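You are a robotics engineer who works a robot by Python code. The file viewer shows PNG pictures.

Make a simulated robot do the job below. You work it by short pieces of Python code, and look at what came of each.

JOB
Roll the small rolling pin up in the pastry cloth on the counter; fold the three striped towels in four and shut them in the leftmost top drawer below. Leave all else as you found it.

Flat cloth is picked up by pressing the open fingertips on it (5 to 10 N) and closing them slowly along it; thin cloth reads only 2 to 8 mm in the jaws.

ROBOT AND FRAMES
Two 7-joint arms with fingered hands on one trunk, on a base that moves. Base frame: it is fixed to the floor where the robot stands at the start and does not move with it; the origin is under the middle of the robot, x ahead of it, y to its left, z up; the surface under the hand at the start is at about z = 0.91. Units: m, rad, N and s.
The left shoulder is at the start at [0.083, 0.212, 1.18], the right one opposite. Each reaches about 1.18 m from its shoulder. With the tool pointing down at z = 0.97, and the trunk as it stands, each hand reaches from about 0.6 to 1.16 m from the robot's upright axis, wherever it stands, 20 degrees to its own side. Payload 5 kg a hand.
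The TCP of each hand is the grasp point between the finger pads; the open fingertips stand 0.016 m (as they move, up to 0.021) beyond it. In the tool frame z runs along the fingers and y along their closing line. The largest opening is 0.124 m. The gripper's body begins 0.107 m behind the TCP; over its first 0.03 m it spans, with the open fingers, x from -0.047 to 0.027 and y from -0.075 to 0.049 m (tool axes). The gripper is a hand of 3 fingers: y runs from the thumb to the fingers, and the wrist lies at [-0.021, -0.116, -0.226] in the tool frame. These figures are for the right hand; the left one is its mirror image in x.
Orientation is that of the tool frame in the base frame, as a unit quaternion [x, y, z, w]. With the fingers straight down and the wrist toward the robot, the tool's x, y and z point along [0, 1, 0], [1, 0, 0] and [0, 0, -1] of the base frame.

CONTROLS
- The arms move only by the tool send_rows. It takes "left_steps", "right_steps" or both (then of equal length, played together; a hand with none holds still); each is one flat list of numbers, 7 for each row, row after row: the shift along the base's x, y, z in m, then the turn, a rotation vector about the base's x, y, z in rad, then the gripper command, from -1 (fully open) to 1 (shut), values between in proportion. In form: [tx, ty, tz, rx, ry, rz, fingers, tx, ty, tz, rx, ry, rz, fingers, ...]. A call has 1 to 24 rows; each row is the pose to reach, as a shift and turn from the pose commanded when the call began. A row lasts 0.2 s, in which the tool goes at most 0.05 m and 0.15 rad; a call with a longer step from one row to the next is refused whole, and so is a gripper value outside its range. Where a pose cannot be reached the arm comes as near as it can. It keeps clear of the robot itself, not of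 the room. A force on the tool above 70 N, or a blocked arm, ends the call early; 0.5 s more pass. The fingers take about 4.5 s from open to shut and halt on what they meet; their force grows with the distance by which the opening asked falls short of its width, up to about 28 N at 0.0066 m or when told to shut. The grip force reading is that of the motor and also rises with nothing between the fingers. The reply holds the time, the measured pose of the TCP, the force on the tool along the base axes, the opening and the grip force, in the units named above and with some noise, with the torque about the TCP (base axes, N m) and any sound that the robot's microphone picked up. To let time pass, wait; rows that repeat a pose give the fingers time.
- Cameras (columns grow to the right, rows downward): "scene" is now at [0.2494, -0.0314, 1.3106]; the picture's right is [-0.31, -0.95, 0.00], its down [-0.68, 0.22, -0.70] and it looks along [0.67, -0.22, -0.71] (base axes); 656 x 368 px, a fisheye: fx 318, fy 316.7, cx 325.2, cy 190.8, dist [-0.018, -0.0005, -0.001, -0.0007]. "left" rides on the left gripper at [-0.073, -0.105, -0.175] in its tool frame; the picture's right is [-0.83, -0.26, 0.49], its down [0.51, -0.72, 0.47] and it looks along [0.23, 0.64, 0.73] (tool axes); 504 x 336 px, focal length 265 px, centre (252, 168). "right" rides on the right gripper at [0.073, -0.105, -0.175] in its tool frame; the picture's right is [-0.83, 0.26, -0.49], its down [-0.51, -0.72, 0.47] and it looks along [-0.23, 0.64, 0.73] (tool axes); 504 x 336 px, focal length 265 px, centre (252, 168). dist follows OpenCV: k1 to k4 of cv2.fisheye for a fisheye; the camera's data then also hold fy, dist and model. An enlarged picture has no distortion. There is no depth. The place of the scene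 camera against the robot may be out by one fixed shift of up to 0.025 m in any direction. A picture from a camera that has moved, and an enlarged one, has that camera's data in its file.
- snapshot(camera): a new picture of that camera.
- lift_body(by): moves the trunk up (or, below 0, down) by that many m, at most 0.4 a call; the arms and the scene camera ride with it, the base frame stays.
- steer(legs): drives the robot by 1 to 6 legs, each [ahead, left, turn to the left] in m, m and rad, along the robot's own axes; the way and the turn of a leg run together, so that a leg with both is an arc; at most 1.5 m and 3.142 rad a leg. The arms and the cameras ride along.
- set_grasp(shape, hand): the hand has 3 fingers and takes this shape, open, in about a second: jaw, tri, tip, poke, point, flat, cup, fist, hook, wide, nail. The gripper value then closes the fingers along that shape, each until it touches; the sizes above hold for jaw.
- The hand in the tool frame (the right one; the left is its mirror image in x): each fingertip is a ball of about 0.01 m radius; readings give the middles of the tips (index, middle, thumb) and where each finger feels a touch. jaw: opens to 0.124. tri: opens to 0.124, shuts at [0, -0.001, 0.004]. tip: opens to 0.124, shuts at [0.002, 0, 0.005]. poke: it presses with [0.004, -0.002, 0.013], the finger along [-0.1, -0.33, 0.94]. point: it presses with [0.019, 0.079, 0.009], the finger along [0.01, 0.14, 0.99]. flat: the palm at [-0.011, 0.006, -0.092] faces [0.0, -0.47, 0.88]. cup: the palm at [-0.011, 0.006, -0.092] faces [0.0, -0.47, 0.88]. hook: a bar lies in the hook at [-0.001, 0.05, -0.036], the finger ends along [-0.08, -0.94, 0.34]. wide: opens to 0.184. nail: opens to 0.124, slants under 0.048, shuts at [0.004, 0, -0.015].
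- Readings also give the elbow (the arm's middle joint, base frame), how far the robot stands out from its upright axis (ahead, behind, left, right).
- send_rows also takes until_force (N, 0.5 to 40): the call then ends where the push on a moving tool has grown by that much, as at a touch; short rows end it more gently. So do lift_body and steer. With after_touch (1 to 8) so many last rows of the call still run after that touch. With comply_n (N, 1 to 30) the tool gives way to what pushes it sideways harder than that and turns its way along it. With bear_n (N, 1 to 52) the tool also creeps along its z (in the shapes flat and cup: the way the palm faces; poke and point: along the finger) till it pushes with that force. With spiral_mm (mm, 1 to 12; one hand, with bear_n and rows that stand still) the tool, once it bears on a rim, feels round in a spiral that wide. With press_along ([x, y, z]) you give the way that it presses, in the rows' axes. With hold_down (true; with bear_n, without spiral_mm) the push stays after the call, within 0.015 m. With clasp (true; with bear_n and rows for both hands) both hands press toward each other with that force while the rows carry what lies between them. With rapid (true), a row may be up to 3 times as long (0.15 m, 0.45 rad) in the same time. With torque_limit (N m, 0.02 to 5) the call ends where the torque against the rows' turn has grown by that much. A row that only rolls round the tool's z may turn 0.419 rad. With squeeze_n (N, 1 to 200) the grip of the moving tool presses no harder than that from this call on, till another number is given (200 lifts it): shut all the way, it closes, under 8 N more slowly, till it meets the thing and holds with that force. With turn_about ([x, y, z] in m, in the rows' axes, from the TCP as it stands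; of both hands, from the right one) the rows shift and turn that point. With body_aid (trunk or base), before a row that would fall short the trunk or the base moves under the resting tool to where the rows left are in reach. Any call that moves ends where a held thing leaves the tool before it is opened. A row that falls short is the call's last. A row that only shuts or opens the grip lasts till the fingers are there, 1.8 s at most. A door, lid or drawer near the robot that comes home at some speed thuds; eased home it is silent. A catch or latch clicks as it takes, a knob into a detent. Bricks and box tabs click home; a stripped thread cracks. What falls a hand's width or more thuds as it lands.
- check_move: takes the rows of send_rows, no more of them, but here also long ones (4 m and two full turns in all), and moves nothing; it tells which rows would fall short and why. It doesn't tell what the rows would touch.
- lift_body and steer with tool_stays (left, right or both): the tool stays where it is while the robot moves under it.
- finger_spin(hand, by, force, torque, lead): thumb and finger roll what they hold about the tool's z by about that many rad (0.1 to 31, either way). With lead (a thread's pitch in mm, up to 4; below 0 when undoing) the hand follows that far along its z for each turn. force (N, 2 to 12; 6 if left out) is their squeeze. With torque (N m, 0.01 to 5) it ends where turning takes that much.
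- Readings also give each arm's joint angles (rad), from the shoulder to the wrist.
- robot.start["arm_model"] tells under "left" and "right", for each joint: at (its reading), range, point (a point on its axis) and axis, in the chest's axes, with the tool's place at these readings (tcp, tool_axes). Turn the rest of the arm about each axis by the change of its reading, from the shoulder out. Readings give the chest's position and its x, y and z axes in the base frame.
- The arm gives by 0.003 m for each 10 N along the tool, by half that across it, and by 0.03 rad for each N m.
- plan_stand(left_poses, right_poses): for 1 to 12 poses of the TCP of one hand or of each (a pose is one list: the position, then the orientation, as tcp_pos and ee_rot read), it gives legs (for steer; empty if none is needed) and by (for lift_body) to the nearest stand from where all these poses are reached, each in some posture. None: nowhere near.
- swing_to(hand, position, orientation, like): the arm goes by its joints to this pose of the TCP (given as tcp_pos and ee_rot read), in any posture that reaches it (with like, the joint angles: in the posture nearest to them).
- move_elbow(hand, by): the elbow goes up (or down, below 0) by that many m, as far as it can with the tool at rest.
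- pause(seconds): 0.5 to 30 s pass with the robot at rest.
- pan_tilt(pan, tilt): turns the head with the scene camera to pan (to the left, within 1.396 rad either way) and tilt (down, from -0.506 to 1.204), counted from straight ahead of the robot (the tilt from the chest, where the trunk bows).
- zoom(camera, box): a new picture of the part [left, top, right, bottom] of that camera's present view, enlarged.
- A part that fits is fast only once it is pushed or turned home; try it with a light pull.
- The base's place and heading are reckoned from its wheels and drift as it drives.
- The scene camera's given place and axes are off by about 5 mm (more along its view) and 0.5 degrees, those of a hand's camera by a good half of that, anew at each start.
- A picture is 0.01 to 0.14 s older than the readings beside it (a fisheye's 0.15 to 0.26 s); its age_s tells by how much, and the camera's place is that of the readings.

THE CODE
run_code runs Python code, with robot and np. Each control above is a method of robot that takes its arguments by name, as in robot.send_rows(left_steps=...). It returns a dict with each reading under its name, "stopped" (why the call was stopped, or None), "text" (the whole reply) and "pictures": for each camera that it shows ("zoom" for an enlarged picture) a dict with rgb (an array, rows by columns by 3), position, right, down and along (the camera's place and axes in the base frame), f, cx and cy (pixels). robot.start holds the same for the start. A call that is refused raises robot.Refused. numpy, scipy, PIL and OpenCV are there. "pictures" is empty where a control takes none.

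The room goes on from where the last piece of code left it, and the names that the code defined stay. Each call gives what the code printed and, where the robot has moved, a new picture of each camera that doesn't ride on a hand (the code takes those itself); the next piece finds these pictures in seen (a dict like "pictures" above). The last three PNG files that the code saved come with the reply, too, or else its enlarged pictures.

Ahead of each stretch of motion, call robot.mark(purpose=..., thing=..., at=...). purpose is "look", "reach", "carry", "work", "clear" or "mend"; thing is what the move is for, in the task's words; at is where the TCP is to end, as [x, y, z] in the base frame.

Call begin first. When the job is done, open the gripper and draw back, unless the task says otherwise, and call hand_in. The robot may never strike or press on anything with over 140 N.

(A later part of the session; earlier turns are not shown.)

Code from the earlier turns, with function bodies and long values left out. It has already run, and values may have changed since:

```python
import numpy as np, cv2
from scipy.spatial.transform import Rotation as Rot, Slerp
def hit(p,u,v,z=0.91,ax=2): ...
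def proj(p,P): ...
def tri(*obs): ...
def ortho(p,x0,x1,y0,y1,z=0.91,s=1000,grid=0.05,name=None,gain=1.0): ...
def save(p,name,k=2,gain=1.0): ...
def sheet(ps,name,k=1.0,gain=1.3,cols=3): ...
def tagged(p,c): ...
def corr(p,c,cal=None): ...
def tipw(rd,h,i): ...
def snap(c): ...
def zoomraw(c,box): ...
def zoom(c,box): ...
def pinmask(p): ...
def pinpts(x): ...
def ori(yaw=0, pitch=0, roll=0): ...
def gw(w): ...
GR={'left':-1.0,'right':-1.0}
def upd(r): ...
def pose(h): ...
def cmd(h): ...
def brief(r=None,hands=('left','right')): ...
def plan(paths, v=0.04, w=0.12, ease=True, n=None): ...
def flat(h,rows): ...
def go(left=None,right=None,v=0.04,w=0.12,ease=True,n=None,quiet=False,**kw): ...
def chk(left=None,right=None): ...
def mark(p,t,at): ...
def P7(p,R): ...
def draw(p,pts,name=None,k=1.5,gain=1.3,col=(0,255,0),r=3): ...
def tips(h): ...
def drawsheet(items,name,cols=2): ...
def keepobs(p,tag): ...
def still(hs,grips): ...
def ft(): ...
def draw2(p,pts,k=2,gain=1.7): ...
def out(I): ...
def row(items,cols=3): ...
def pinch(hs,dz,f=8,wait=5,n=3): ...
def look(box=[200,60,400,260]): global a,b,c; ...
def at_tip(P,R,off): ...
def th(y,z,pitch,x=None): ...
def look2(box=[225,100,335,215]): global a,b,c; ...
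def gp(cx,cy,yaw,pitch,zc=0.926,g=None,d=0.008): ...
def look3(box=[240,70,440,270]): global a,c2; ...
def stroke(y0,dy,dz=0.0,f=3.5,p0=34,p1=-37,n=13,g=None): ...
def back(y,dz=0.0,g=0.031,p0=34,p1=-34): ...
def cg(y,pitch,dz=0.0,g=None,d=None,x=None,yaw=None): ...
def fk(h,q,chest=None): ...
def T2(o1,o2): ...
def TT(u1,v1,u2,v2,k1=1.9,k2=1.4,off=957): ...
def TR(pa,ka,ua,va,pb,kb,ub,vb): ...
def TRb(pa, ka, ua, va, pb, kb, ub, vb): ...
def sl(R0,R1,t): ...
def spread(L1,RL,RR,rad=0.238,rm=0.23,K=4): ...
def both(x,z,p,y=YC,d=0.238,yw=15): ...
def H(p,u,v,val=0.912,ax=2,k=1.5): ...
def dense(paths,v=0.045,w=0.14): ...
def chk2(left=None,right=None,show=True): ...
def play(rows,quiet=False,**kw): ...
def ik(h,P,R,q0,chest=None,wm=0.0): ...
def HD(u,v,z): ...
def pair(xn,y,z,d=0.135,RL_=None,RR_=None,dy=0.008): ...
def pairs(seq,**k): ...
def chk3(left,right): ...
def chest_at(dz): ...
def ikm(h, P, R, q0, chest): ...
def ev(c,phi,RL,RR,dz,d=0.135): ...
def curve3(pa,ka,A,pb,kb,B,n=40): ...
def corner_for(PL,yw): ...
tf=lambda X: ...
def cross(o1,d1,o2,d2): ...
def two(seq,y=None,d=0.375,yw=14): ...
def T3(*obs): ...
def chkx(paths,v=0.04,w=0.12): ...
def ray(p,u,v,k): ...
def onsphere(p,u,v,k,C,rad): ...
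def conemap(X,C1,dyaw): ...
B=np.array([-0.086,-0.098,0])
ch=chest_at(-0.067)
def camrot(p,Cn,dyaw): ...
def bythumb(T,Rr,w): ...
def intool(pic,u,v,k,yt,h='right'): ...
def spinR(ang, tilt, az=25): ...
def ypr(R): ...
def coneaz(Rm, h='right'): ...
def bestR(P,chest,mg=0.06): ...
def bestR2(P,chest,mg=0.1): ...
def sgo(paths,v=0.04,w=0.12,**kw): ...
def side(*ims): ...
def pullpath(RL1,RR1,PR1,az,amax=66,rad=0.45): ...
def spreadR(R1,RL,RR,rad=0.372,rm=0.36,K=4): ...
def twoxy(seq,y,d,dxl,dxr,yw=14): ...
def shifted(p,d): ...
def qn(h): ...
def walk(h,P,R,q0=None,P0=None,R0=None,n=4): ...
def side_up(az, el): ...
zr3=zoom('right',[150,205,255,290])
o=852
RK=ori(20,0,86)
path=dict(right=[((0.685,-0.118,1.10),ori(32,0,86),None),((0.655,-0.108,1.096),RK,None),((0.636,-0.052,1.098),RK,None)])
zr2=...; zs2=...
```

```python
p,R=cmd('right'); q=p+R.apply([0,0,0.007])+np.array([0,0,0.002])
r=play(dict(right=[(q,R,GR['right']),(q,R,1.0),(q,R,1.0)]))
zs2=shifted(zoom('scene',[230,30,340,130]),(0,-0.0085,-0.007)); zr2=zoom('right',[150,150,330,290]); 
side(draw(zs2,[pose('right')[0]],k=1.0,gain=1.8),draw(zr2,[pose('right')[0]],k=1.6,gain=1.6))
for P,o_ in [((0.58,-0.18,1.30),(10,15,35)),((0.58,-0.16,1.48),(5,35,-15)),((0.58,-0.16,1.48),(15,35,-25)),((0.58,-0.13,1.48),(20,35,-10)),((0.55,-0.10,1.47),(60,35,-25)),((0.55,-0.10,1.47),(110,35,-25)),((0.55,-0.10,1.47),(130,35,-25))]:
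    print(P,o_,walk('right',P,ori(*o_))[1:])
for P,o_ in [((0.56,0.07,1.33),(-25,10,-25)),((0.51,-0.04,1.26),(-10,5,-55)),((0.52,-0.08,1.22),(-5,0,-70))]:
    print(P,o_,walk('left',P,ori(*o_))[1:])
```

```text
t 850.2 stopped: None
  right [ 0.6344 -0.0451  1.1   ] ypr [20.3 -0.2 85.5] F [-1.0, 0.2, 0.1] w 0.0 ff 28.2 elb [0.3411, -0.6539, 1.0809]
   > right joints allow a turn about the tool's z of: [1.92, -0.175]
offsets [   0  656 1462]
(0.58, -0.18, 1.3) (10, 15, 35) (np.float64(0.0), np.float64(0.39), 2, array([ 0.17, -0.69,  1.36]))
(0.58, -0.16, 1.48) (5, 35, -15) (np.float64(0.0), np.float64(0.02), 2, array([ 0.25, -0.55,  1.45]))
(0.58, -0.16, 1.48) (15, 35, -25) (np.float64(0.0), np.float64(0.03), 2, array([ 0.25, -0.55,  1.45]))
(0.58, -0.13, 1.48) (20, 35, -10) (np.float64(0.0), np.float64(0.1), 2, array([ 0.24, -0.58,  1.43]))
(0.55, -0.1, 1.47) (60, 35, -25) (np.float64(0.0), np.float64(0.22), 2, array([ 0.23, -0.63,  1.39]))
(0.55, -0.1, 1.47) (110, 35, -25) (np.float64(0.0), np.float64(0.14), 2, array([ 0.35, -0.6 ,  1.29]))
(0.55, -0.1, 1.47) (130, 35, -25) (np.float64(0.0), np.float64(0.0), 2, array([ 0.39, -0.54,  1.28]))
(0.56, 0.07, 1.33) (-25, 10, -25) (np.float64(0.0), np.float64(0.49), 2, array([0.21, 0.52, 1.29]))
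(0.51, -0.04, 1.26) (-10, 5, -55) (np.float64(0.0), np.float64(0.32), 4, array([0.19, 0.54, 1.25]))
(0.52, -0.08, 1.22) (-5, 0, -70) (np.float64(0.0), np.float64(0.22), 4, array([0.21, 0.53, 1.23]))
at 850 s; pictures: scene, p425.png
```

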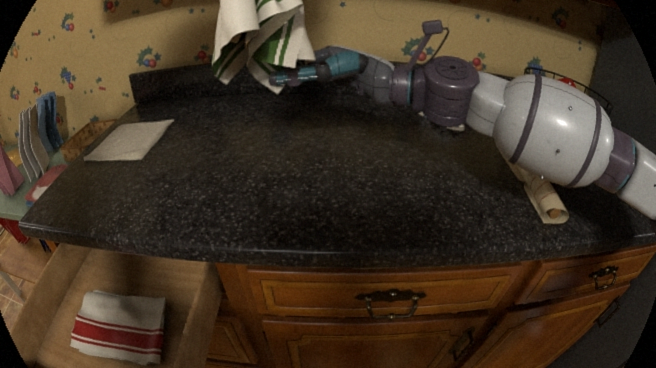

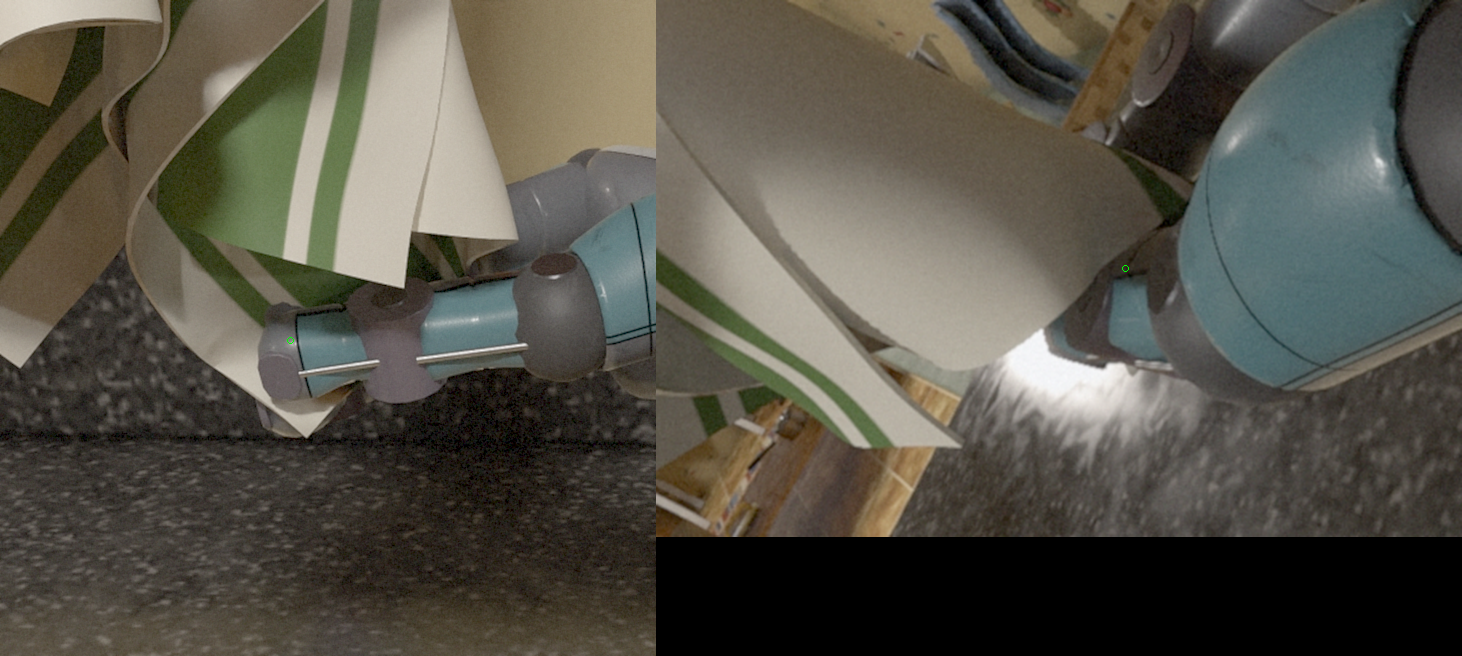

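```python
path=dict(right=[((0.615,-0.135,1.175),ori(15,6,62),None),((0.59,-0.19,1.33),ori(10,18,22),None)],
          left=[((0.575,0.02,1.37),ori(-30,12,-8),None),((0.555,0.075,1.33),ori(-24,10,-28),None)])
if chkx(path,v=0.03):
    mark('work','green towel: hand over to the corner',(0.59,-0.19,1.33))
    r=go(**path,v=0.03)
    s=snap('scene'); zs2=zoom('scene',[170,0,430,170])
    side(draw(zs2,[],k=1.2,gain=1.6),draw(snap('left'),[],k=1.15),draw(snap('right'),[],k=1.15))
```

```text
12 OK
t 856.5 stopped: None
  left [0.5552 0.0756 1.33  ] ypr [-23.9  10.  -28. ] F [-0.2, 0.0, -0.4] w 0.0 ff 28.2 elb [0.1589, 0.509, 1.3231]
  right [ 0.5905 -0.1888  1.3312] ypr [10.  18.  21.8] F [-0.4, 0.4, -0.1] w 0.0 ff 28.2 elb [0.159, -0.6549, 1.4059]
   > left joints allow a turn about the tool's z of: [2.269, -2.094]
   > right joints allow a turn about the tool's z of: [1.571, -2.618]
offsets [   0  787 1366 1945]
at 857 s; pictures: scene, p426.png
```

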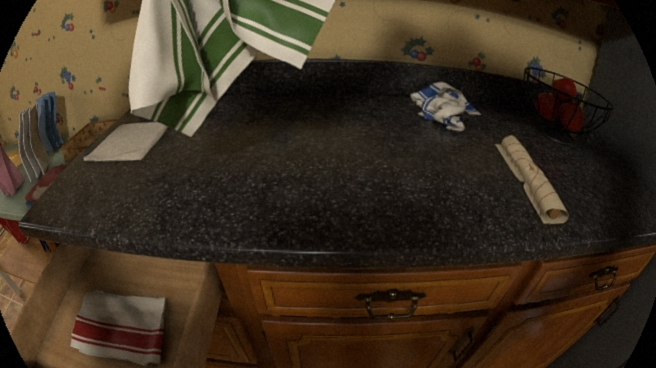

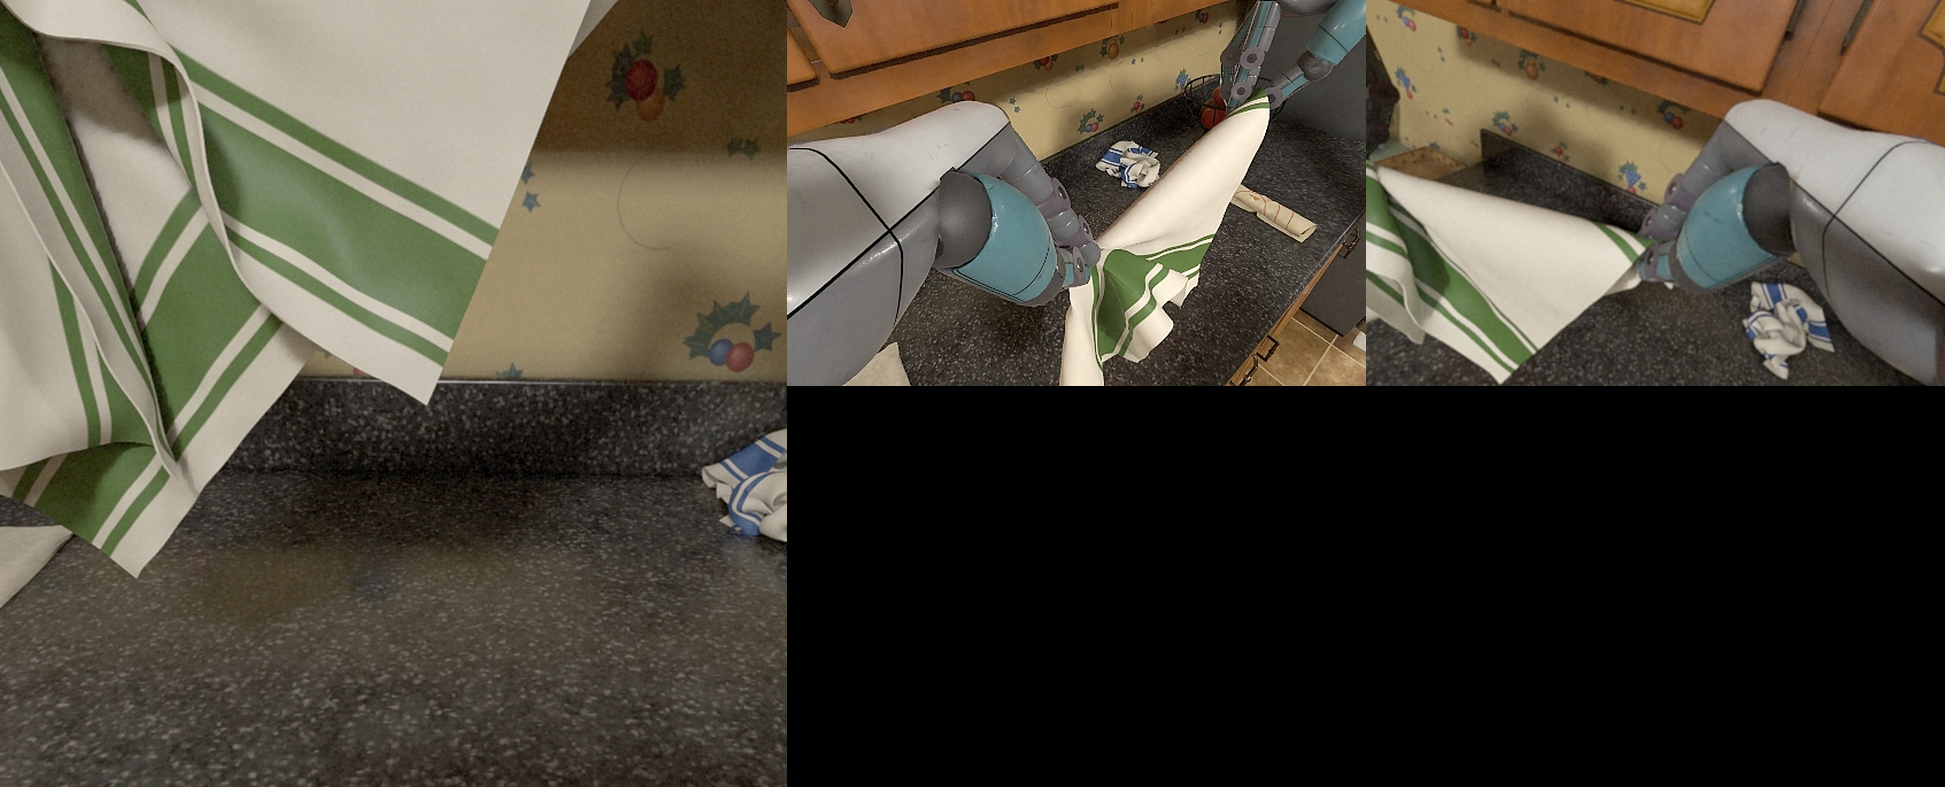

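```python
path=dict(right=[((0.58,-0.155,1.44),ori(20,28,0),None),((0.575,-0.125,1.51),ori(32,34,-15),None)],
          left=[((0.55,0.035,1.295),ori(-16,6,-45),None),((0.545,-0.045,1.262),ori(-10,2,-62),None)])
if chkx(path,v=0.03):
    mark('work','green towel: hand over to the corner',(0.575,-0.125,1.51))
    r=go(**path,v=0.03)
    if not r['bad']:
        p,R=cmd('left'); mark('clear','green towel',(0.52,0.10,1.2))
        r=play(dict(left=[(p,R,gw(0.03))]*2),quiet=True)
        r=go(left=[(p+R.apply([0,0,-0.06]),R,None),((0.535,0.11,1.20),ori(-15,0,-74),None)],v=0.03)
        upd(robot.pause(seconds=2))
        zs2=zoom('scene',[200,0,430,190])
        side(draw(zs2,[],k=1.2,gain=1.6),draw(snap('left'),[],k=1.15),draw(snap('right'),[],k=1.15))
```

```text
8 OK
t 862.7 stopped: None
  left [ 0.5453 -0.0445  1.2623] ypr [ -9.9   2.1 -61.8] F [-0.1, 0.3, 0.7] w 0.0 ff 27.8 elb [0.176, 0.515, 1.297]
  right [ 0.576  -0.1254  1.509 ] ypr [ 31.5  34.2 -15. ] F [-0.4, 0.4, -1.2] w 0.0 ff 27.7 elb [0.139, -0.5641, 1.493]
   > left joints allow a turn about the tool's z of: [1.222, -2.443]
   > right joints allow a turn about the tool's z of: [0.524, -1.047]
t 866.2 stopped: None
  left [0.5355 0.1111 1.2002] ypr [-14.7   0.  -74.1] F [-0.2, 0.2, -0.4] w 0.0277 ff 0.0 elb [0.1038, 0.576, 1.1629]
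   > left joints allow a turn about the tool's z of: [0.175, -2.618]
offsets [   0  787 1366 1945]
at 869 s; pictures: scene, p427.png
```

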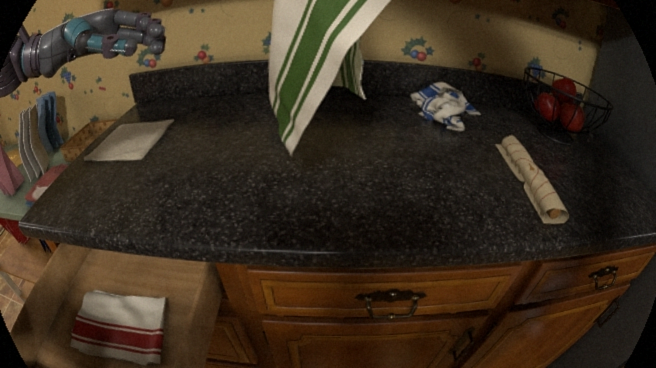

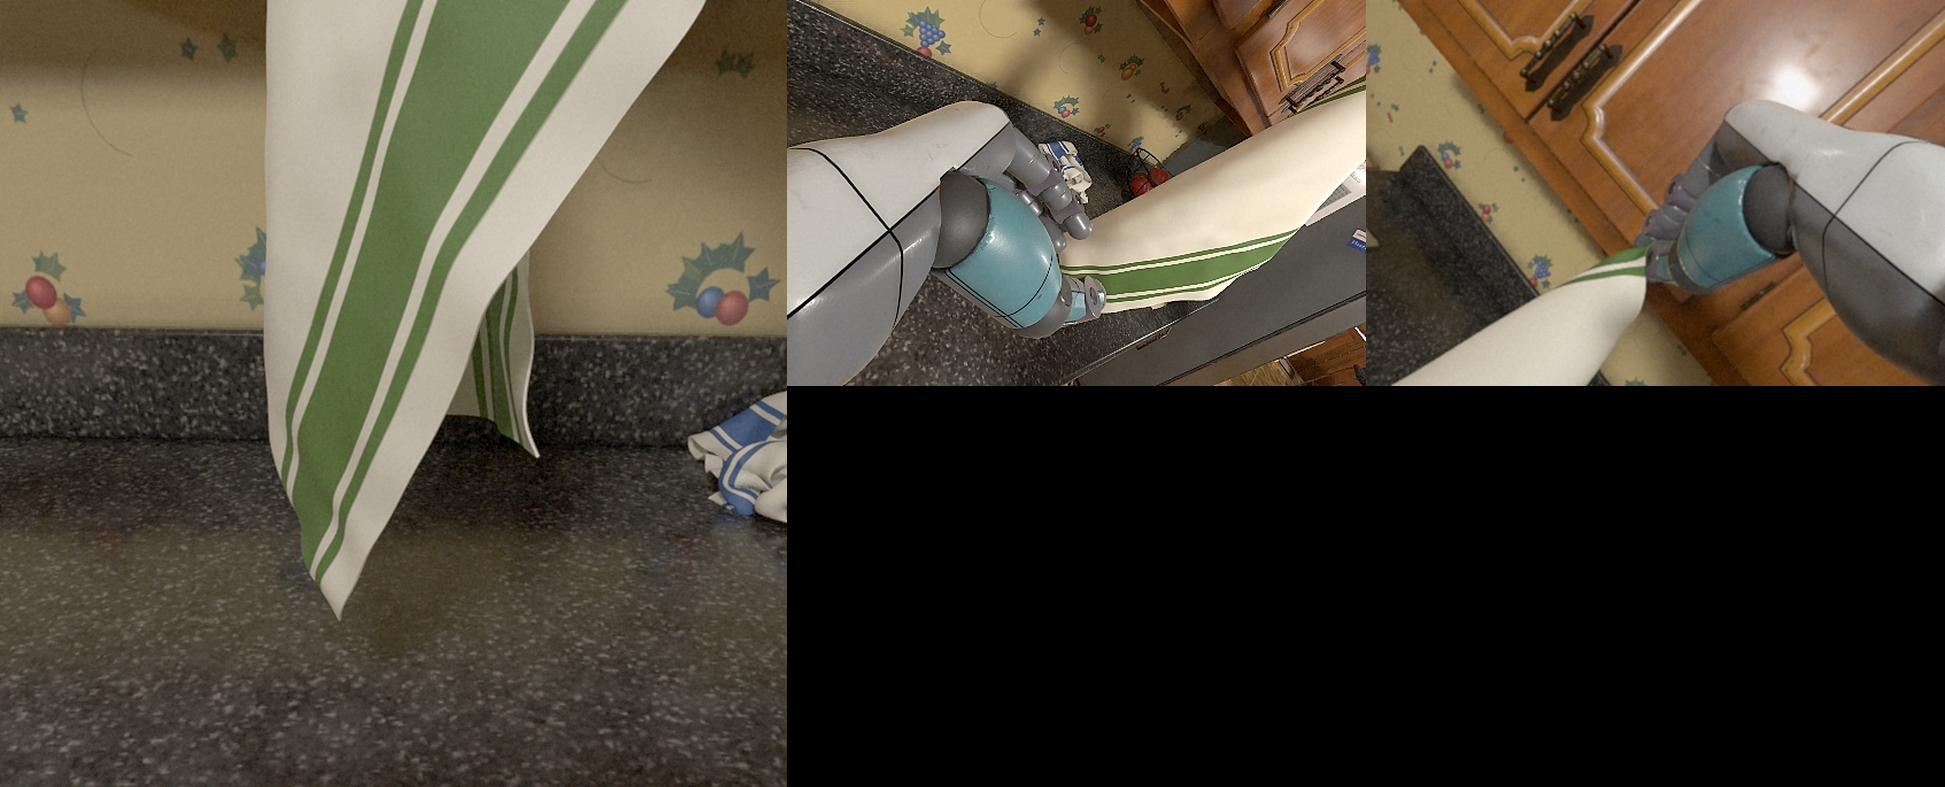

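```python
PRn=pose('right')[0]
print('K3',onsphere(zs2,340,621,1.2,PRn,0.487),'K2',onsphere(zs2,538,458,1.2,PRn,0.408))
for P in [(0.55,-0.10,1.52),(0.50,-0.14,1.52)]:
  for pt,rl in [(30,-15),(10,-15),(-10,-15),(10,15),(-15,15),(10,-45),(-15,-40)]:
    q=None;P0=R0=None;o=[]
    for yw in (70,100,130,150,170,190,210):
        res=walk('right',P,ori(yw,pt,rl),q,P0,R0,n=2); q=res[0]; P0=np.array(P); R0=ori(yw,pt,rl); o.append((yw,float(res[1]),float(res[2]),res[3]))
        if res[1]>0.01: break
    print(P,pt,rl,o[-3:])
```

```text
K3 [array([ 0.5454, -0.0666,  1.0279])] K2 [array([ 0.3177, -0.1222,  1.1944]), array([ 0.5529, -0.1538,  1.1039])]
(0.55, -0.1, 1.52) 30 -15 [(70, 0.0, 0.15, 2), (100, 0.0, 0.05, 2), (130, 0.0484, 0.0, 2)]
(0.55, -0.1, 1.52) 10 -15 [(70, 0.0109, 0.0, 2)]
(0.55, -0.1, 1.52) -10 -15 [(70, 0.0765, 0.0, 2)]
(0.55, -0.1, 1.52) 10 15 [(70, 0.0304, 0.0, 2)]
(0.55, -0.1, 1.52) -15 15 [(70, 0.1075, 0.0, 2)]
(0.55, -0.1, 1.52) 10 -45 [(100, 0.0, 0.11, 2), (130, 0.0, 0.03, 2), (150, 0.0192, 0.0, 2)]
(0.55, -0.1, 1.52) -15 -40 [(70, 0.0649, 0.0, 2)]
(0.5, -0.14, 1.52) 30 -15 [(70, 0.0, 0.25, 2), (100, 0.0, 0.15, 2), (130, 0.012, 0.0, 2)]
(0.5, -0.14, 1.52) 10 -15 [(70, 0.0, 0.07, 2), (100, 0.0, 0.03, 2), (130, 0.0299, 0.0, 2)]
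(0.5, -0.14, 1.52) -10 -15 [(70, 0.0395, 0.0, 2)]
(0.5, -0.14, 1.52) 10 15 [(70, 0.0, 0.02, 2), (100, 0.0433, 0.0, 2)]
(0.5, -0.14, 1.52) -15 15 [(70, 0.0685, 0.0, 2)]
(0.5, -0.14, 1.52) 10 -45 [(130, 0.0, 0.13, 2), (150, 0.0, 0.0, 2), (170, 0.0408, 0.0, 2)]
(0.5, -0.14, 1.52) -15 -40 [(70, 0.0287, 0.0, 2)]
at 869 s; pictures: none, as the robot has not moved
```

```python
za=zoom('scene',[250,70,340,160]); zb=zoom('scene',[310,30,390,110])
side(draw(za,[],k=1.3,gain=1.6),draw(zb,[],k=1.3,gain=1.9))
```

```text
offsets [   0  852 1704]
at 872 s; pictures: p428.png
```

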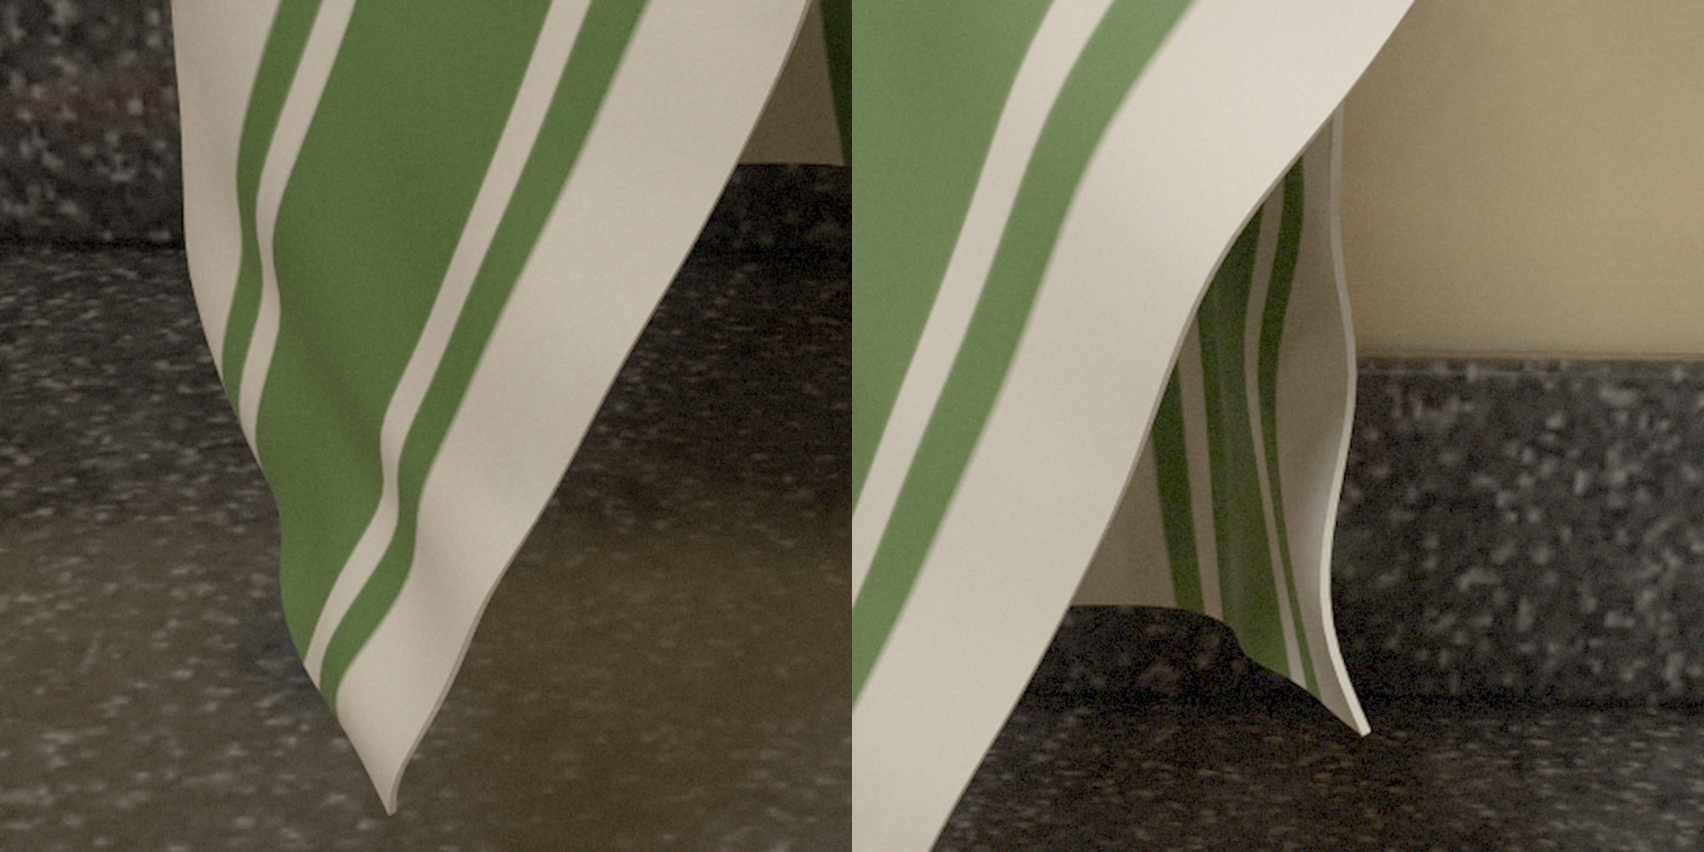

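```python
def walk2(h,seq,chs):
    q=qn(h); P0,R0=pose(h); o=[]
    for P,R in seq:
        for t in (0.5,1):
            q,e,m,j,el=ikm(h,P0+(np.array(P)-P0)*t-B,sl(R0,R,t),q,chs)
        P0,R0=np.array(P),R; o.append((round(float(e),3),round(float(m),2),j))
    return o
for dz in (-0.067,0.05):
    c_=chest_at(dz); print('trunk',dz)
    for P in [(0.62,-0.02,1.07),(0.70,-0.02,1.07),(0.66,-0.08,1.07),(0.66,0.03,1.07)]:
        print(' L',P,walk2('left',[(P,ori(yw,0,-80)) for yw in (20,45,60,75,90)],c_))
    for P in [(0.66,-0.08,1.52),(0.66,-0.14,1.52)]:
      for pt,rl in [(34,-15),(10,0),(34,15),(-10,15)]:
        print(' R',P,pt,rl,walk2('right',[(P,ori(yw,pt,rl)) for yw in (30,10,-10,-30)],c_))
```

```text
trunk -0.067
 L (0.62, -0.02, 1.07) [(0.0, 0.17, 4), (0.054, 0.0, 5), (0.058, 0.0, 1), (0.061, 0.0, 1), (0.106, 0.0, 1)]
 L (0.7, -0.02, 1.07) [(0.0, 0.22, 5), (0.054, 0.0, 2), (0.065, 0.0, 1), (0.063, 0.0, 1), (0.081, 0.0, 1)]
 L (0.66, -0.08, 1.07) [(0.0, 0.13, 7), (0.0, 0.02, 7), (0.0, 0.01, 7), (0.029, 0.0, 2), (0.092, 0.0, 2)]
 L (0.66, 0.03, 1.07) [(0.0, 0.29, 4), (0.035, 0.0, 2), (0.061, 0.0, 1), (0.061, 0.0, 1), (0.083, 0.0, 1)]
 R (0.66, -0.08, 1.52) 34 -15 [(0.018, 0.0, 2), (0.064, 0.0, 2), (0.119, 0.0, 2), (0.177, 0.0, 2)]
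 R (0.66, -0.08, 1.52) 10 0 [(0.067, 0.0, 2), (0.085, 0.0, 2), (0.114, 0.0, 2), (0.15, 0.0, 2)]
 R (0.66, -0.08, 1.52) 34 15 [(0.0, 0.06, 2), (0.0, 0.01, 2), (0.035, 0.0, 2), (0.088, 0.0, 2)]
 R (0.66, -0.08, 1.52) -10 15 [(0.111, 0.0, 2), (0.104, 0.0, 2), (0.107, 0.0, 2), (0.119, 0.0, 2)]
 R (0.66, -0.14, 1.52) 34 -15 [(0.0, 0.05, 2), (0.024, 0.0, 2), (0.078, 0.0, 2), (0.135, 0.0, 2)]
 R (0.66, -0.14, 1.52) 10 0 [(0.037, 0.0, 2), (0.052, 0.0, 2), (0.078, 0.0, 2), (0.114, 0.0, 2)]
 R (0.66, -0.14, 1.52) 34 15 [(0.0, 0.15, 2), (0.0, 0.11, 2), (0.0, 0.01, 2), (0.047, 0.0, 2)]
 R (0.66, -0.14, 1.52) -10 15 [(0.085, 0.0, 2), (0.076, 0.0, 2), (0.077, 0.0, 2), (0.088, 0.0, 2)]
trunk 0.05
 L (0.62, -0.02, 1.07) [(0.0, 0.29, 4), (0.011, 0.0, 1), (0.033, 0.0, 1), (0.067, 0.0, 1), (0.116, 0.0, 1)]
 L (0.7, -0.02, 1.07) [(0.0, 0.32, 5), (0.019, 0.0, 1), (0.043, 0.0, 1), (0.076, 0.0, 1), (0.115, 0.0, 1)]
 L (0.66, -0.08, 1.07) [(0.0, 0.2, 5), (0.024, 0.0, 1), (0.049, 0.0, 1), (0.086, 0.0, 1), (0.132, 0.0, 1)]
 L (0.66, 0.03, 1.07) [(0.0, 0.34, 1), (0.008, 0.0, 5), (0.03, 0.0, 1), (0.06, 0.0, 1), (0.1, 0.0, 1)]
 R (0.66, -0.08, 1.52) 34 -15 [(0.0, 0.03, 2), (0.04, 0.0, 2), (0.097, 0.0, 2), (0.157, 0.0, 2)]
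 R (0.66, -0.08, 1.52) 10 0 [(0.031, 0.0, 2), (0.051, 0.0, 2), (0.082, 0.0, 2), (0.12, 0.0, 2)]
 R (0.66, -0.08, 1.52) 34 15 [(0.0, 0.15, 2), (0.0, 0.09, 2), (0.011, 0.0, 2), (0.067, 0.0, 2)]
 R (0.66, -0.08, 1.52) -10 15 [(0.073, 0.0, 2), (0.066, 0.0, 2), (0.07, 0.0, 2), (0.084, 0.0, 2)]
 R (0.66, -0.14, 1.52) 34 -15 [(0.0, 0.14, 2), (0.0, 0.01, 2), (0.055, 0.0, 2), (0.114, 0.0, 2)]
 R (0.66, -0.14, 1.52) 10 0 [(0.0, 0.01, 2), (0.015, 0.0, 2), (0.044, 0.0, 2), (0.081, 0.0, 2)]
 R (0.66, -0.14, 1.52) 34 15 [(0.0, 0.24, 2), (0.0, 0.2, 2), (0.0, 0.09, 2), (0.024, 0.0, 2)]
 R (0.66, -0.14, 1.52) -10 15 [(0.045, 0.0, 2), (0.036, 0.0, 2), (0.037, 0.0, 2), (0.049, 0.0, 2)]
at 872 s; pictures: none, as the robot has not moved
```

```python
for P in [(0.67,-0.08,1.06),(0.62,-0.09,1.06),(0.72,-0.10,1.06)]:
  for pt,rl in [(0,-85),(20,-85),(-20,-85),(0,-70),(20,-70)]:
    print(' L',P,pt,rl,walk2('left',[(P,ori(yw,pt,rl)) for yw in (20,40,50,60,70)],ch))
for P in [(0.62,-0.16,1.51),(0.68,-0.17,1.51)]:
  for pt,rl in [(34,0),(34,12),(50,0),(20,12)]:
    print(' R',P,pt,rl,walk2('right',[(P,ori(yw,pt,rl)) for yw in (10,0,-10,-20)],ch))
```

```text
L (0.67, -0.08, 1.06) 0 -85 [(0.0, 0.15, 5), (0.037, 0.0, 5), (0.039, 0.0, 1), (0.039, 0.0, 1), (0.039, 0.0, 1)]
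 L (0.67, -0.08, 1.06) 20 -85 [(0.0, 0.33, 4), (0.0, 0.09, 5), (0.0, 0.03, 5), (0.0, 0.02, 5), (0.004, 0.0, 2)]
 L (0.67, -0.08, 1.06) -20 -85 [(0.0, 0.05, 2), (0.062, 0.0, 2), (0.101, 0.0, 2), (0.094, 0.0, 1), (0.096, 0.0, 1)]
 L (0.67, -0.08, 1.06) 0 -70 [(0.0, 0.3, 4), (0.0, 0.17, 7), (0.0, 0.12, 7), (0.0, 0.07, 2), (0.012, 0.0, 2)]
 L (0.67, -0.08, 1.06) 20 -70 [(0.0, 0.06, 5), (0.04, 0.0, 1), (0.04, 0.0, 1), (0.037, 0.0, 1), (0.04, 0.0, 2)]
 L (0.62, -0.09, 1.06) 0 -85 [(0.0, 0.11, 5), (0.034, 0.0, 1), (0.035, 0.0, 1), (0.034, 0.0, 1), (0.039, 0.0, 1)]
 L (0.62, -0.09, 1.06) 20 -85 [(0.0, 0.21, 4), (0.0, 0.09, 5), (0.0, 0.04, 5), (0.0, 0.06, 5), (0.014, 0.0, 1)]
 L (0.62, -0.09, 1.06) -20 -85 [(0.0, 0.01, 7), (0.035, 0.0, 1), (0.054, 0.0, 1), (0.068, 0.0, 1), (0.081, 0.0, 1)]
 L (0.62, -0.09, 1.06) 0 -70 [(0.0, 0.18, 4), (0.0, 0.1, 4), (0.0, 0.1, 7), (0.0, 0.04, 2), (0.027, 0.0, 2)]
 L (0.62, -0.09, 1.06) 20 -70 [(0.0, 0.15, 4), (0.0, 0.09, 4), (0.0, 0.1, 4), (0.0, 0.0, 2), (0.039, 0.0, 1)]
 L (0.72, -0.1, 1.06) 0 -85 [(0.0, 0.12, 5), (0.04, 0.0, 1), (0.042, 0.0, 1), (0.042, 0.0, 1), (0.049, 0.0, 2)]
 L (0.72, -0.1, 1.06) 20 -85 [(0.0, 0.29, 2), (0.0, 0.07, 5), (0.0, 0.01, 5), (0.0, 0.0, 5), (0.021, 0.0, 2)]
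 L (0.72, -0.1, 1.06) -20 -85 [(0.0, 0.01, 2), (0.069, 0.0, 2), (0.106, 0.0, 2), (0.099, 0.0, 1), (0.102, 0.0, 1)]
 L (0.72, -0.1, 1.06) 0 -70 [(0.0, 0.31, 2), (0.0, 0.19, 7), (0.0, 0.11, 2), (0.0, 0.01, 2), (0.028, 0.0, 2)]
 L (0.72, -0.1, 1.06) 20 -70 [(0.0, 0.03, 5), (0.043, 0.0, 1), (0.043, 0.0, 1), (0.041, 0.0, 1), (0.054, 0.0, 1)]
 R (0.62, -0.16, 1.51) 34 0 [(0.0, 0.1, 2), (0.0, 0.04, 2), (0.012, 0.0, 2), (0.039, 0.0, 2)]
 R (0.62, -0.16, 1.51) 34 12 [(0.0, 0.17, 2), (0.0, 0.12, 2), (0.0, 0.06, 2), (0.004, 0.0, 2)]
 R (0.62, -0.16, 1.51) 50 0 [(0.0, 0.18, 2), (0.0, 0.11, 2), (0.0, 0.02, 2), (0.024, 0.0, 2)]
 R (0.62, -0.16, 1.51) 20 12 [(0.0, 0.08, 2), (0.0, 0.04, 2), (0.001, 0.0, 2), (0.02, 0.0, 2)]
 R (0.68, -0.17, 1.51) 34 0 [(0.0, 0.07, 2), (0.0, 0.01, 2), (0.02, 0.0, 2), (0.047, 0.0, 2)]
 R (0.68, -0.17, 1.51) 34 12 [(0.0, 0.13, 2), (0.0, 0.09, 2), (0.0, 0.03, 2), (0.012, 0.0, 2)]
 R (0.68, -0.17, 1.51) 50 0 [(0.0, 0.16, 2), (0.0, 0.09, 2), (0.0, 0.01, 2), (0.029, 0.0, 2)]
 R (0.68, -0.17, 1.51) 20 12 [(0.0, 0.03, 2), (0.0, 0.0, 2), (0.014, 0.0, 2), (0.032, 0.0, 2)]
at 872 s; pictures: none, as the robot has not moved
```

```python
def nprime(R,e=(1,0,0),n=(0,-1,0)):
    E=R.apply(e); N=R.apply(n); g=np.array([0,0,-1.]); a=np.cross(E,g); an=np.arctan2(np.linalg.norm(a),E@g); a/=np.linalg.norm(a)
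    v=Rot.from_rotvec(a*an).apply(N); return round(np.degrees(np.arctan2(v[1],v[0]))), round(np.degrees(an))
print(nprime(pose('right')[1]))
c_=chest_at(-0.067)
for P in [(0.52,-0.10,1.50)]:
  for pt,rl in [(34,15),(34,40),(50,30),(34,65),(60,0),(60,-30),(20,65),(75,0)]:
    ys=(60,80,100,120,140)
    o=walk2('right',[(P,ori(yw,pt,rl)) for yw in ys],c_)
    print(pt,rl,[(y,a[0],a[1],nprime(ori(y,pt,rl))[0]) for y,a in zip(ys,o) if a[0]<0.02])
```

```text
(-122, 77)
34 15 [(60, 0.0, 0.22, -77), (80, 0.0, 0.08, -57), (100, 0.015, 0.0, -37)]
34 40 [(60, 0.0, 0.13, -53), (80, 0.004, 0.0, -33)]
50 30 [(60, 0.0, 0.23, -42), (80, 0.0, 0.03, -22)]
34 65 [(60, 0.0, 0.01, -12)]
60 0 [(60, 0.0, 0.39, -60), (80, 0.0, 0.29, -40), (100, 0.0, 0.09, -20)]
60 -30 [(60, 0.0, 0.33, -83), (80, 0.0, 0.4, -63), (100, 0.0, 0.33, -43), (120, 0.0, 0.14, -23), (140, 0.014, 0.0, -3)]
20 65 [(60, 0.0, 0.0, -43)]
75 0 [(60, 0.0, 0.4, -45), (80, 0.0, 0.39, -25), (100, 0.0, 0.27, -5), (120, 0.0, 0.11, 15)]
at 872 s; pictures: none, as the robot has not moved
```

```python
RK=ori(-42,0,-74)
path=dict(left=[((0.575,0.04,1.11),ori(-30,0,-74),None),((0.60,-0.005,1.075),RK,None)])
if chkx(path,v=0.03):
    mark('reach','green towel lowest corner',(0.55,-0.065,1.055))
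    r=go(**path,v=0.03)
    za=shifted(zoom('scene',[240,60,350,165]),(0,-0.0035,-0.003)); zl=zoom('left',[190,170,370,320])
    side(draw(za,[pose('left')[0]],k=1.3,gain=1.6),draw(zl,[(0.545,-0.067,1.028)],k=2.1,gain=1.3))
```

```text
8 OK
t 876.9 stopped: None
  left [ 0.6003 -0.0048  1.0755] ypr [-41.9  -0.1 -74.2] F [-0.2, 0.7, -0.1] w 0.0277 ff 0.0 elb [0.297, 0.4889, 1.1071]
   > left joints allow a turn about the tool's z of: [0.175, -2.269]
offsets [   0  852 1910]
at 877 s; pictures: scene, p429.png
```

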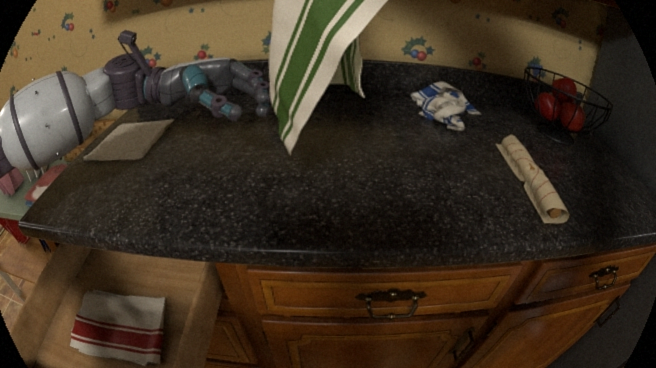

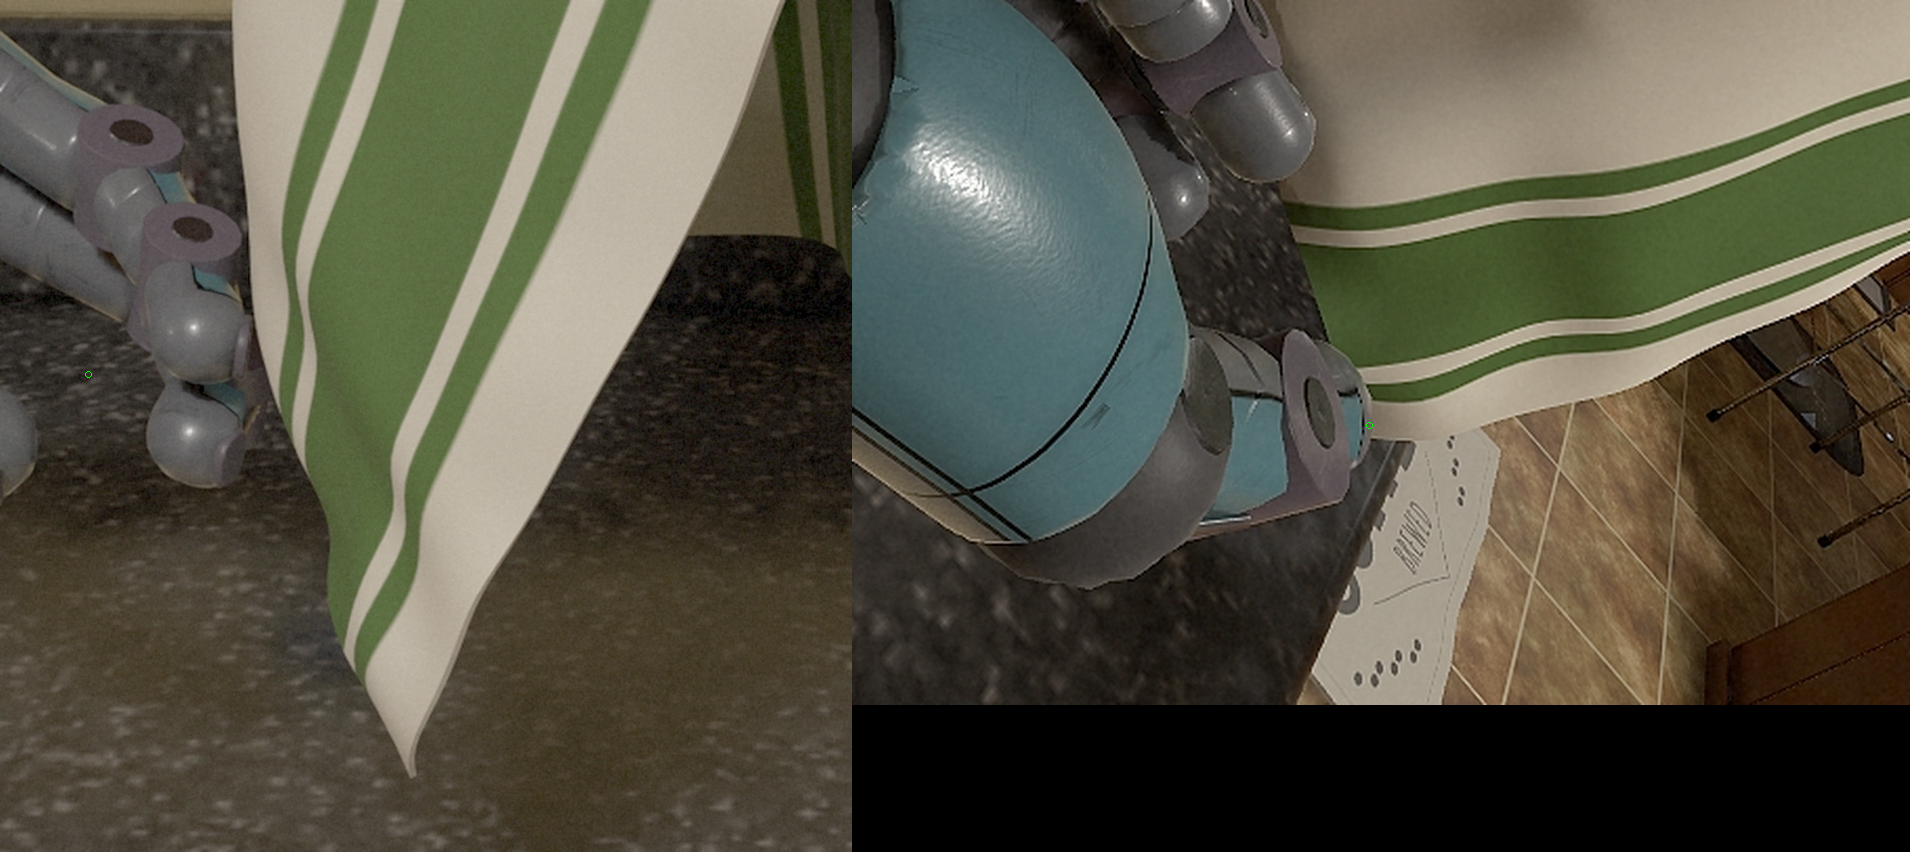

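```python
o=852
print(TR(za,1.3,281,405,zl,2.1,1285-o,202),TR(za,1.3,292,437,zl,2.1,1292-o,225),TR(za,1.3,304,462,zl,2.1,1298-o,242))
curve3(za,1.3,[(345,650),(362,683)],zl,2.1,[(1298-o,242),(1330-o,340),(1345-o,375),(1352-o,440)])
curve3(za,1.3,[(430,720),(475,600),(560,470),(650,310)],zl,2.1,[(1340-o,437),(1420-o,440),(1500-o,420),(1640-o,385),(1800-o,310),(1908-o,255)])
```

```text
(array([ 0.6004, -0.0394,  1.0681]), array([0.0018, 0.0018])) (array([ 0.5955, -0.0418,  1.0641]), array([0.0015, 0.0015])) (array([ 0.5917, -0.0443,  1.0609]), array([0.0013, 0.0013]))
(345, 650) [ 0.5598 -0.0543  1.0394] [0.0001 0.0001]
(362, 683) [ 0.5558 -0.0576  1.0348] [0.0001 0.0001]
(430, 720) [ 0.5307 -0.0726  1.0421] [0.0004 0.0004]
(475, 600) [ 0.5164 -0.0823  1.0722] [0.0002 0.0002]
(560, 470) [ 0.5062 -0.0965  1.0986] [0.0003 0.0003]
(650, 310) [ 0.4979 -0.1097  1.1259] [0.0004 0.0004]
at 877 s; pictures: none, as the robot has not moved
```

```python
RK=ori(-50,0,-80)
path=dict(left=[((0.588,-0.016,1.032),ori(-46,0,-78),None),((0.549,-0.058,1.024),RK,None),((0.541,-0.066,1.053),RK,None)])
if chkx(path,v=0.02):
    r=go(**path,v=0.018)
    za=shifted(zoom('scene',[240,60,350,165]),(0,-0.0035,-0.003)); zl=zoom('left',[190,170,370,320])
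    side(draw(za,[pose('left')[0]],k=1.3,gain=1.6),draw(zl,[pose('left')[0]],k=2.1,gain=1.3))
```

```text
8 OK
t 880.1 stopped: None
  left [ 0.541  -0.0656  1.0537] ypr [-50.   -0.1 -79.9] F [0.0, 0.3, -0.4] w 0.0277 ff 0.1 elb [0.3159, 0.47, 1.0631]
   > left joints allow a turn about the tool's z of: [0.0, -2.094]
offsets [   0  852 1910]
at 880 s; pictures: scene, p430.png
```

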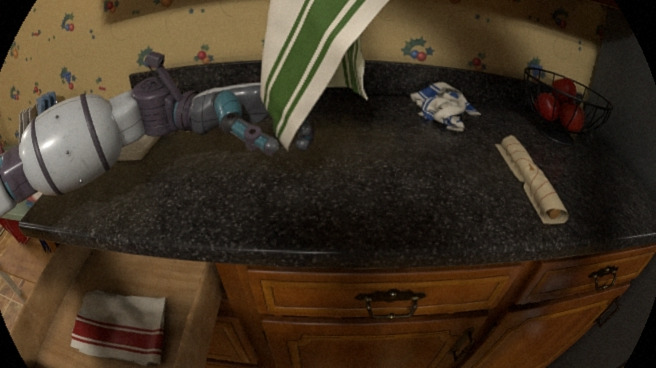

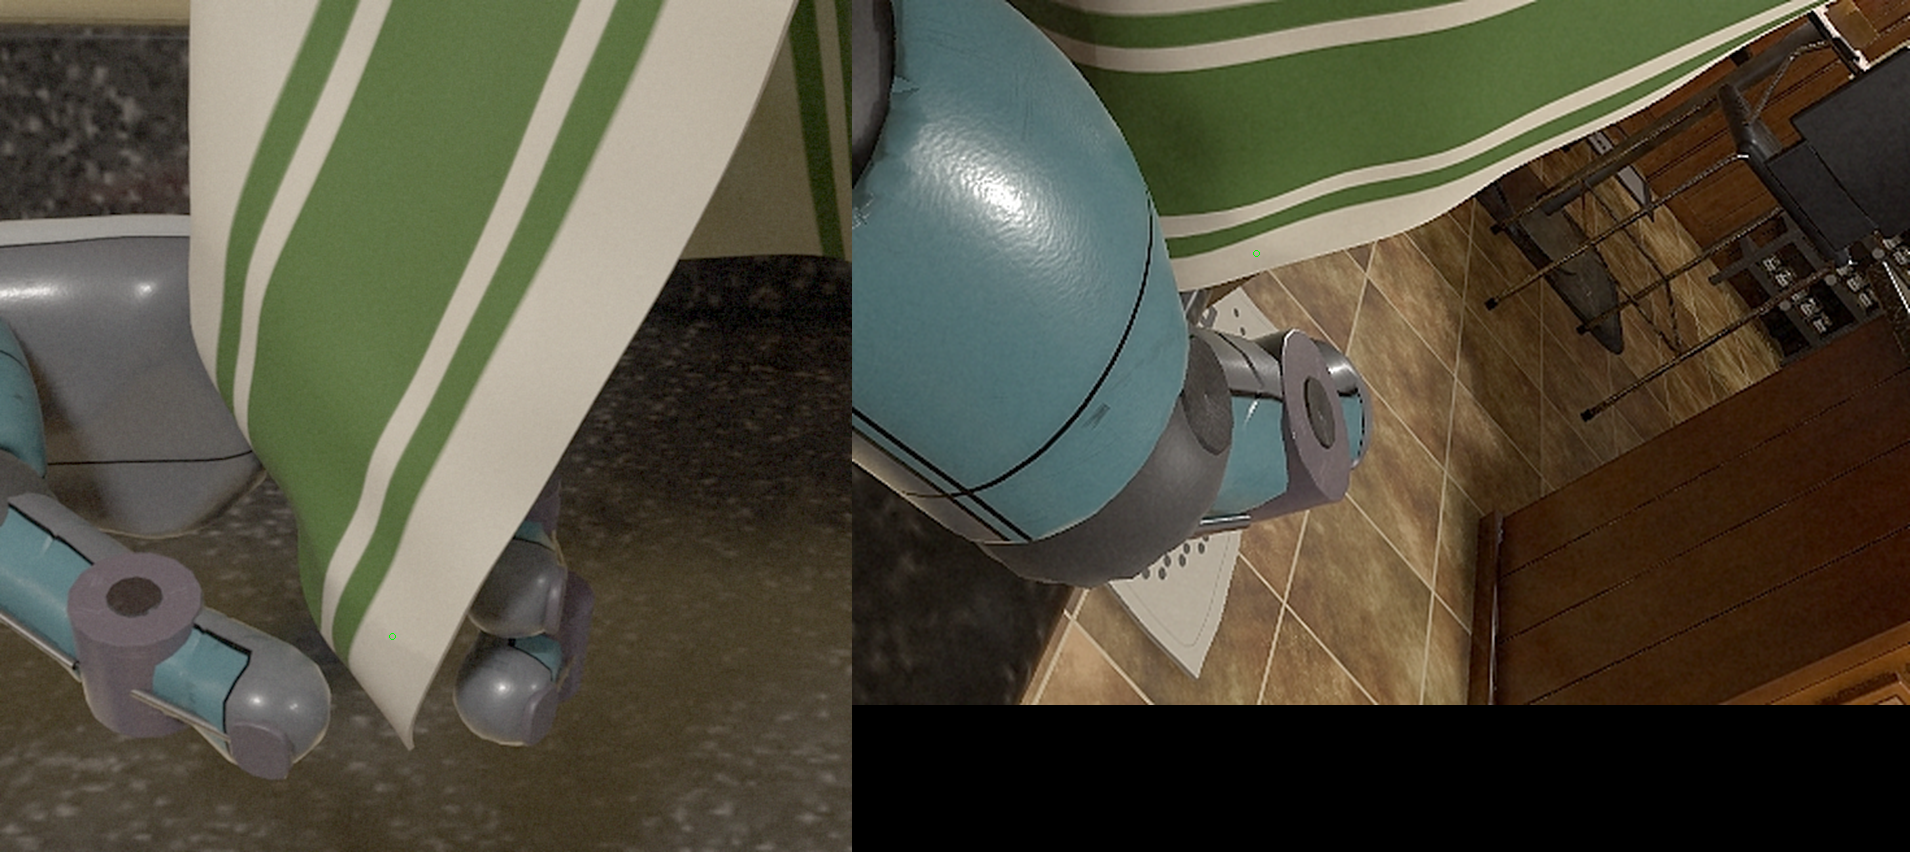

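```python
p,R=cmd('left'); q=p+R.apply([0,0,-0.005])+np.array([0,0,0.005])
r=play(dict(left=[(q,R,GR['left']),(q,R,1.0),(q,R,1.0)]))
za=shifted(zoom('scene',[240,60,350,165]),(0,-0.0035,-0.003)); zl=zoom('left',[190,170,370,320])
side(draw(za,[pose('left')[0]],k=1.0,gain=1.6),draw(zl,[pose('left')[0]],k=1.6,gain=1.3))
for o_ in [(-20,34,15),(-30,34,15),(-40,34,15),(-60,34,15),(-30,15,15),(-30,20,0),(-30,34,30)]:
    print(o_,nprime(ori(*o_),e=(-1,0,0),n=(0,1,0)),walk('left',(0.56,-0.02,1.50),ori(*o_))[1:4])
```

```text
t 885.2 stopped: None
  left [ 0.545  -0.062   1.0585] ypr [-50.1  -0.1 -80.1] F [-16.4, 9.5, -0.6] w 0.0 ff 28.1 elb [0.316, 0.4702, 1.065]
   > left joints allow a turn about the tool's z of: [0.0, -2.094]
offsets [   0  656 1462]
(-20, 34, 15) (-46, 78) (np.float64(0.0), np.float64(0.15), 2)
(-30, 34, 15) (-56, 78) (np.float64(0.0), np.float64(0.21), 2)
(-40, 34, 15) (-66, 78) (np.float64(0.0), np.float64(0.26), 2)
(-60, 34, 15) (-86, 78) (np.float64(0.0), np.float64(0.3), 2)
(-30, 15, 15) (-42, 76) (np.float64(0.0), np.float64(0.07), 2)
(-30, 20, 0) (-50, 90) (np.float64(0.0), np.float64(0.16), 2)
(-30, 34, 30) (-50, 66) (np.float64(0.0), np.float64(0.13), 2)
at 885 s; pictures: scene, p431.png
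```

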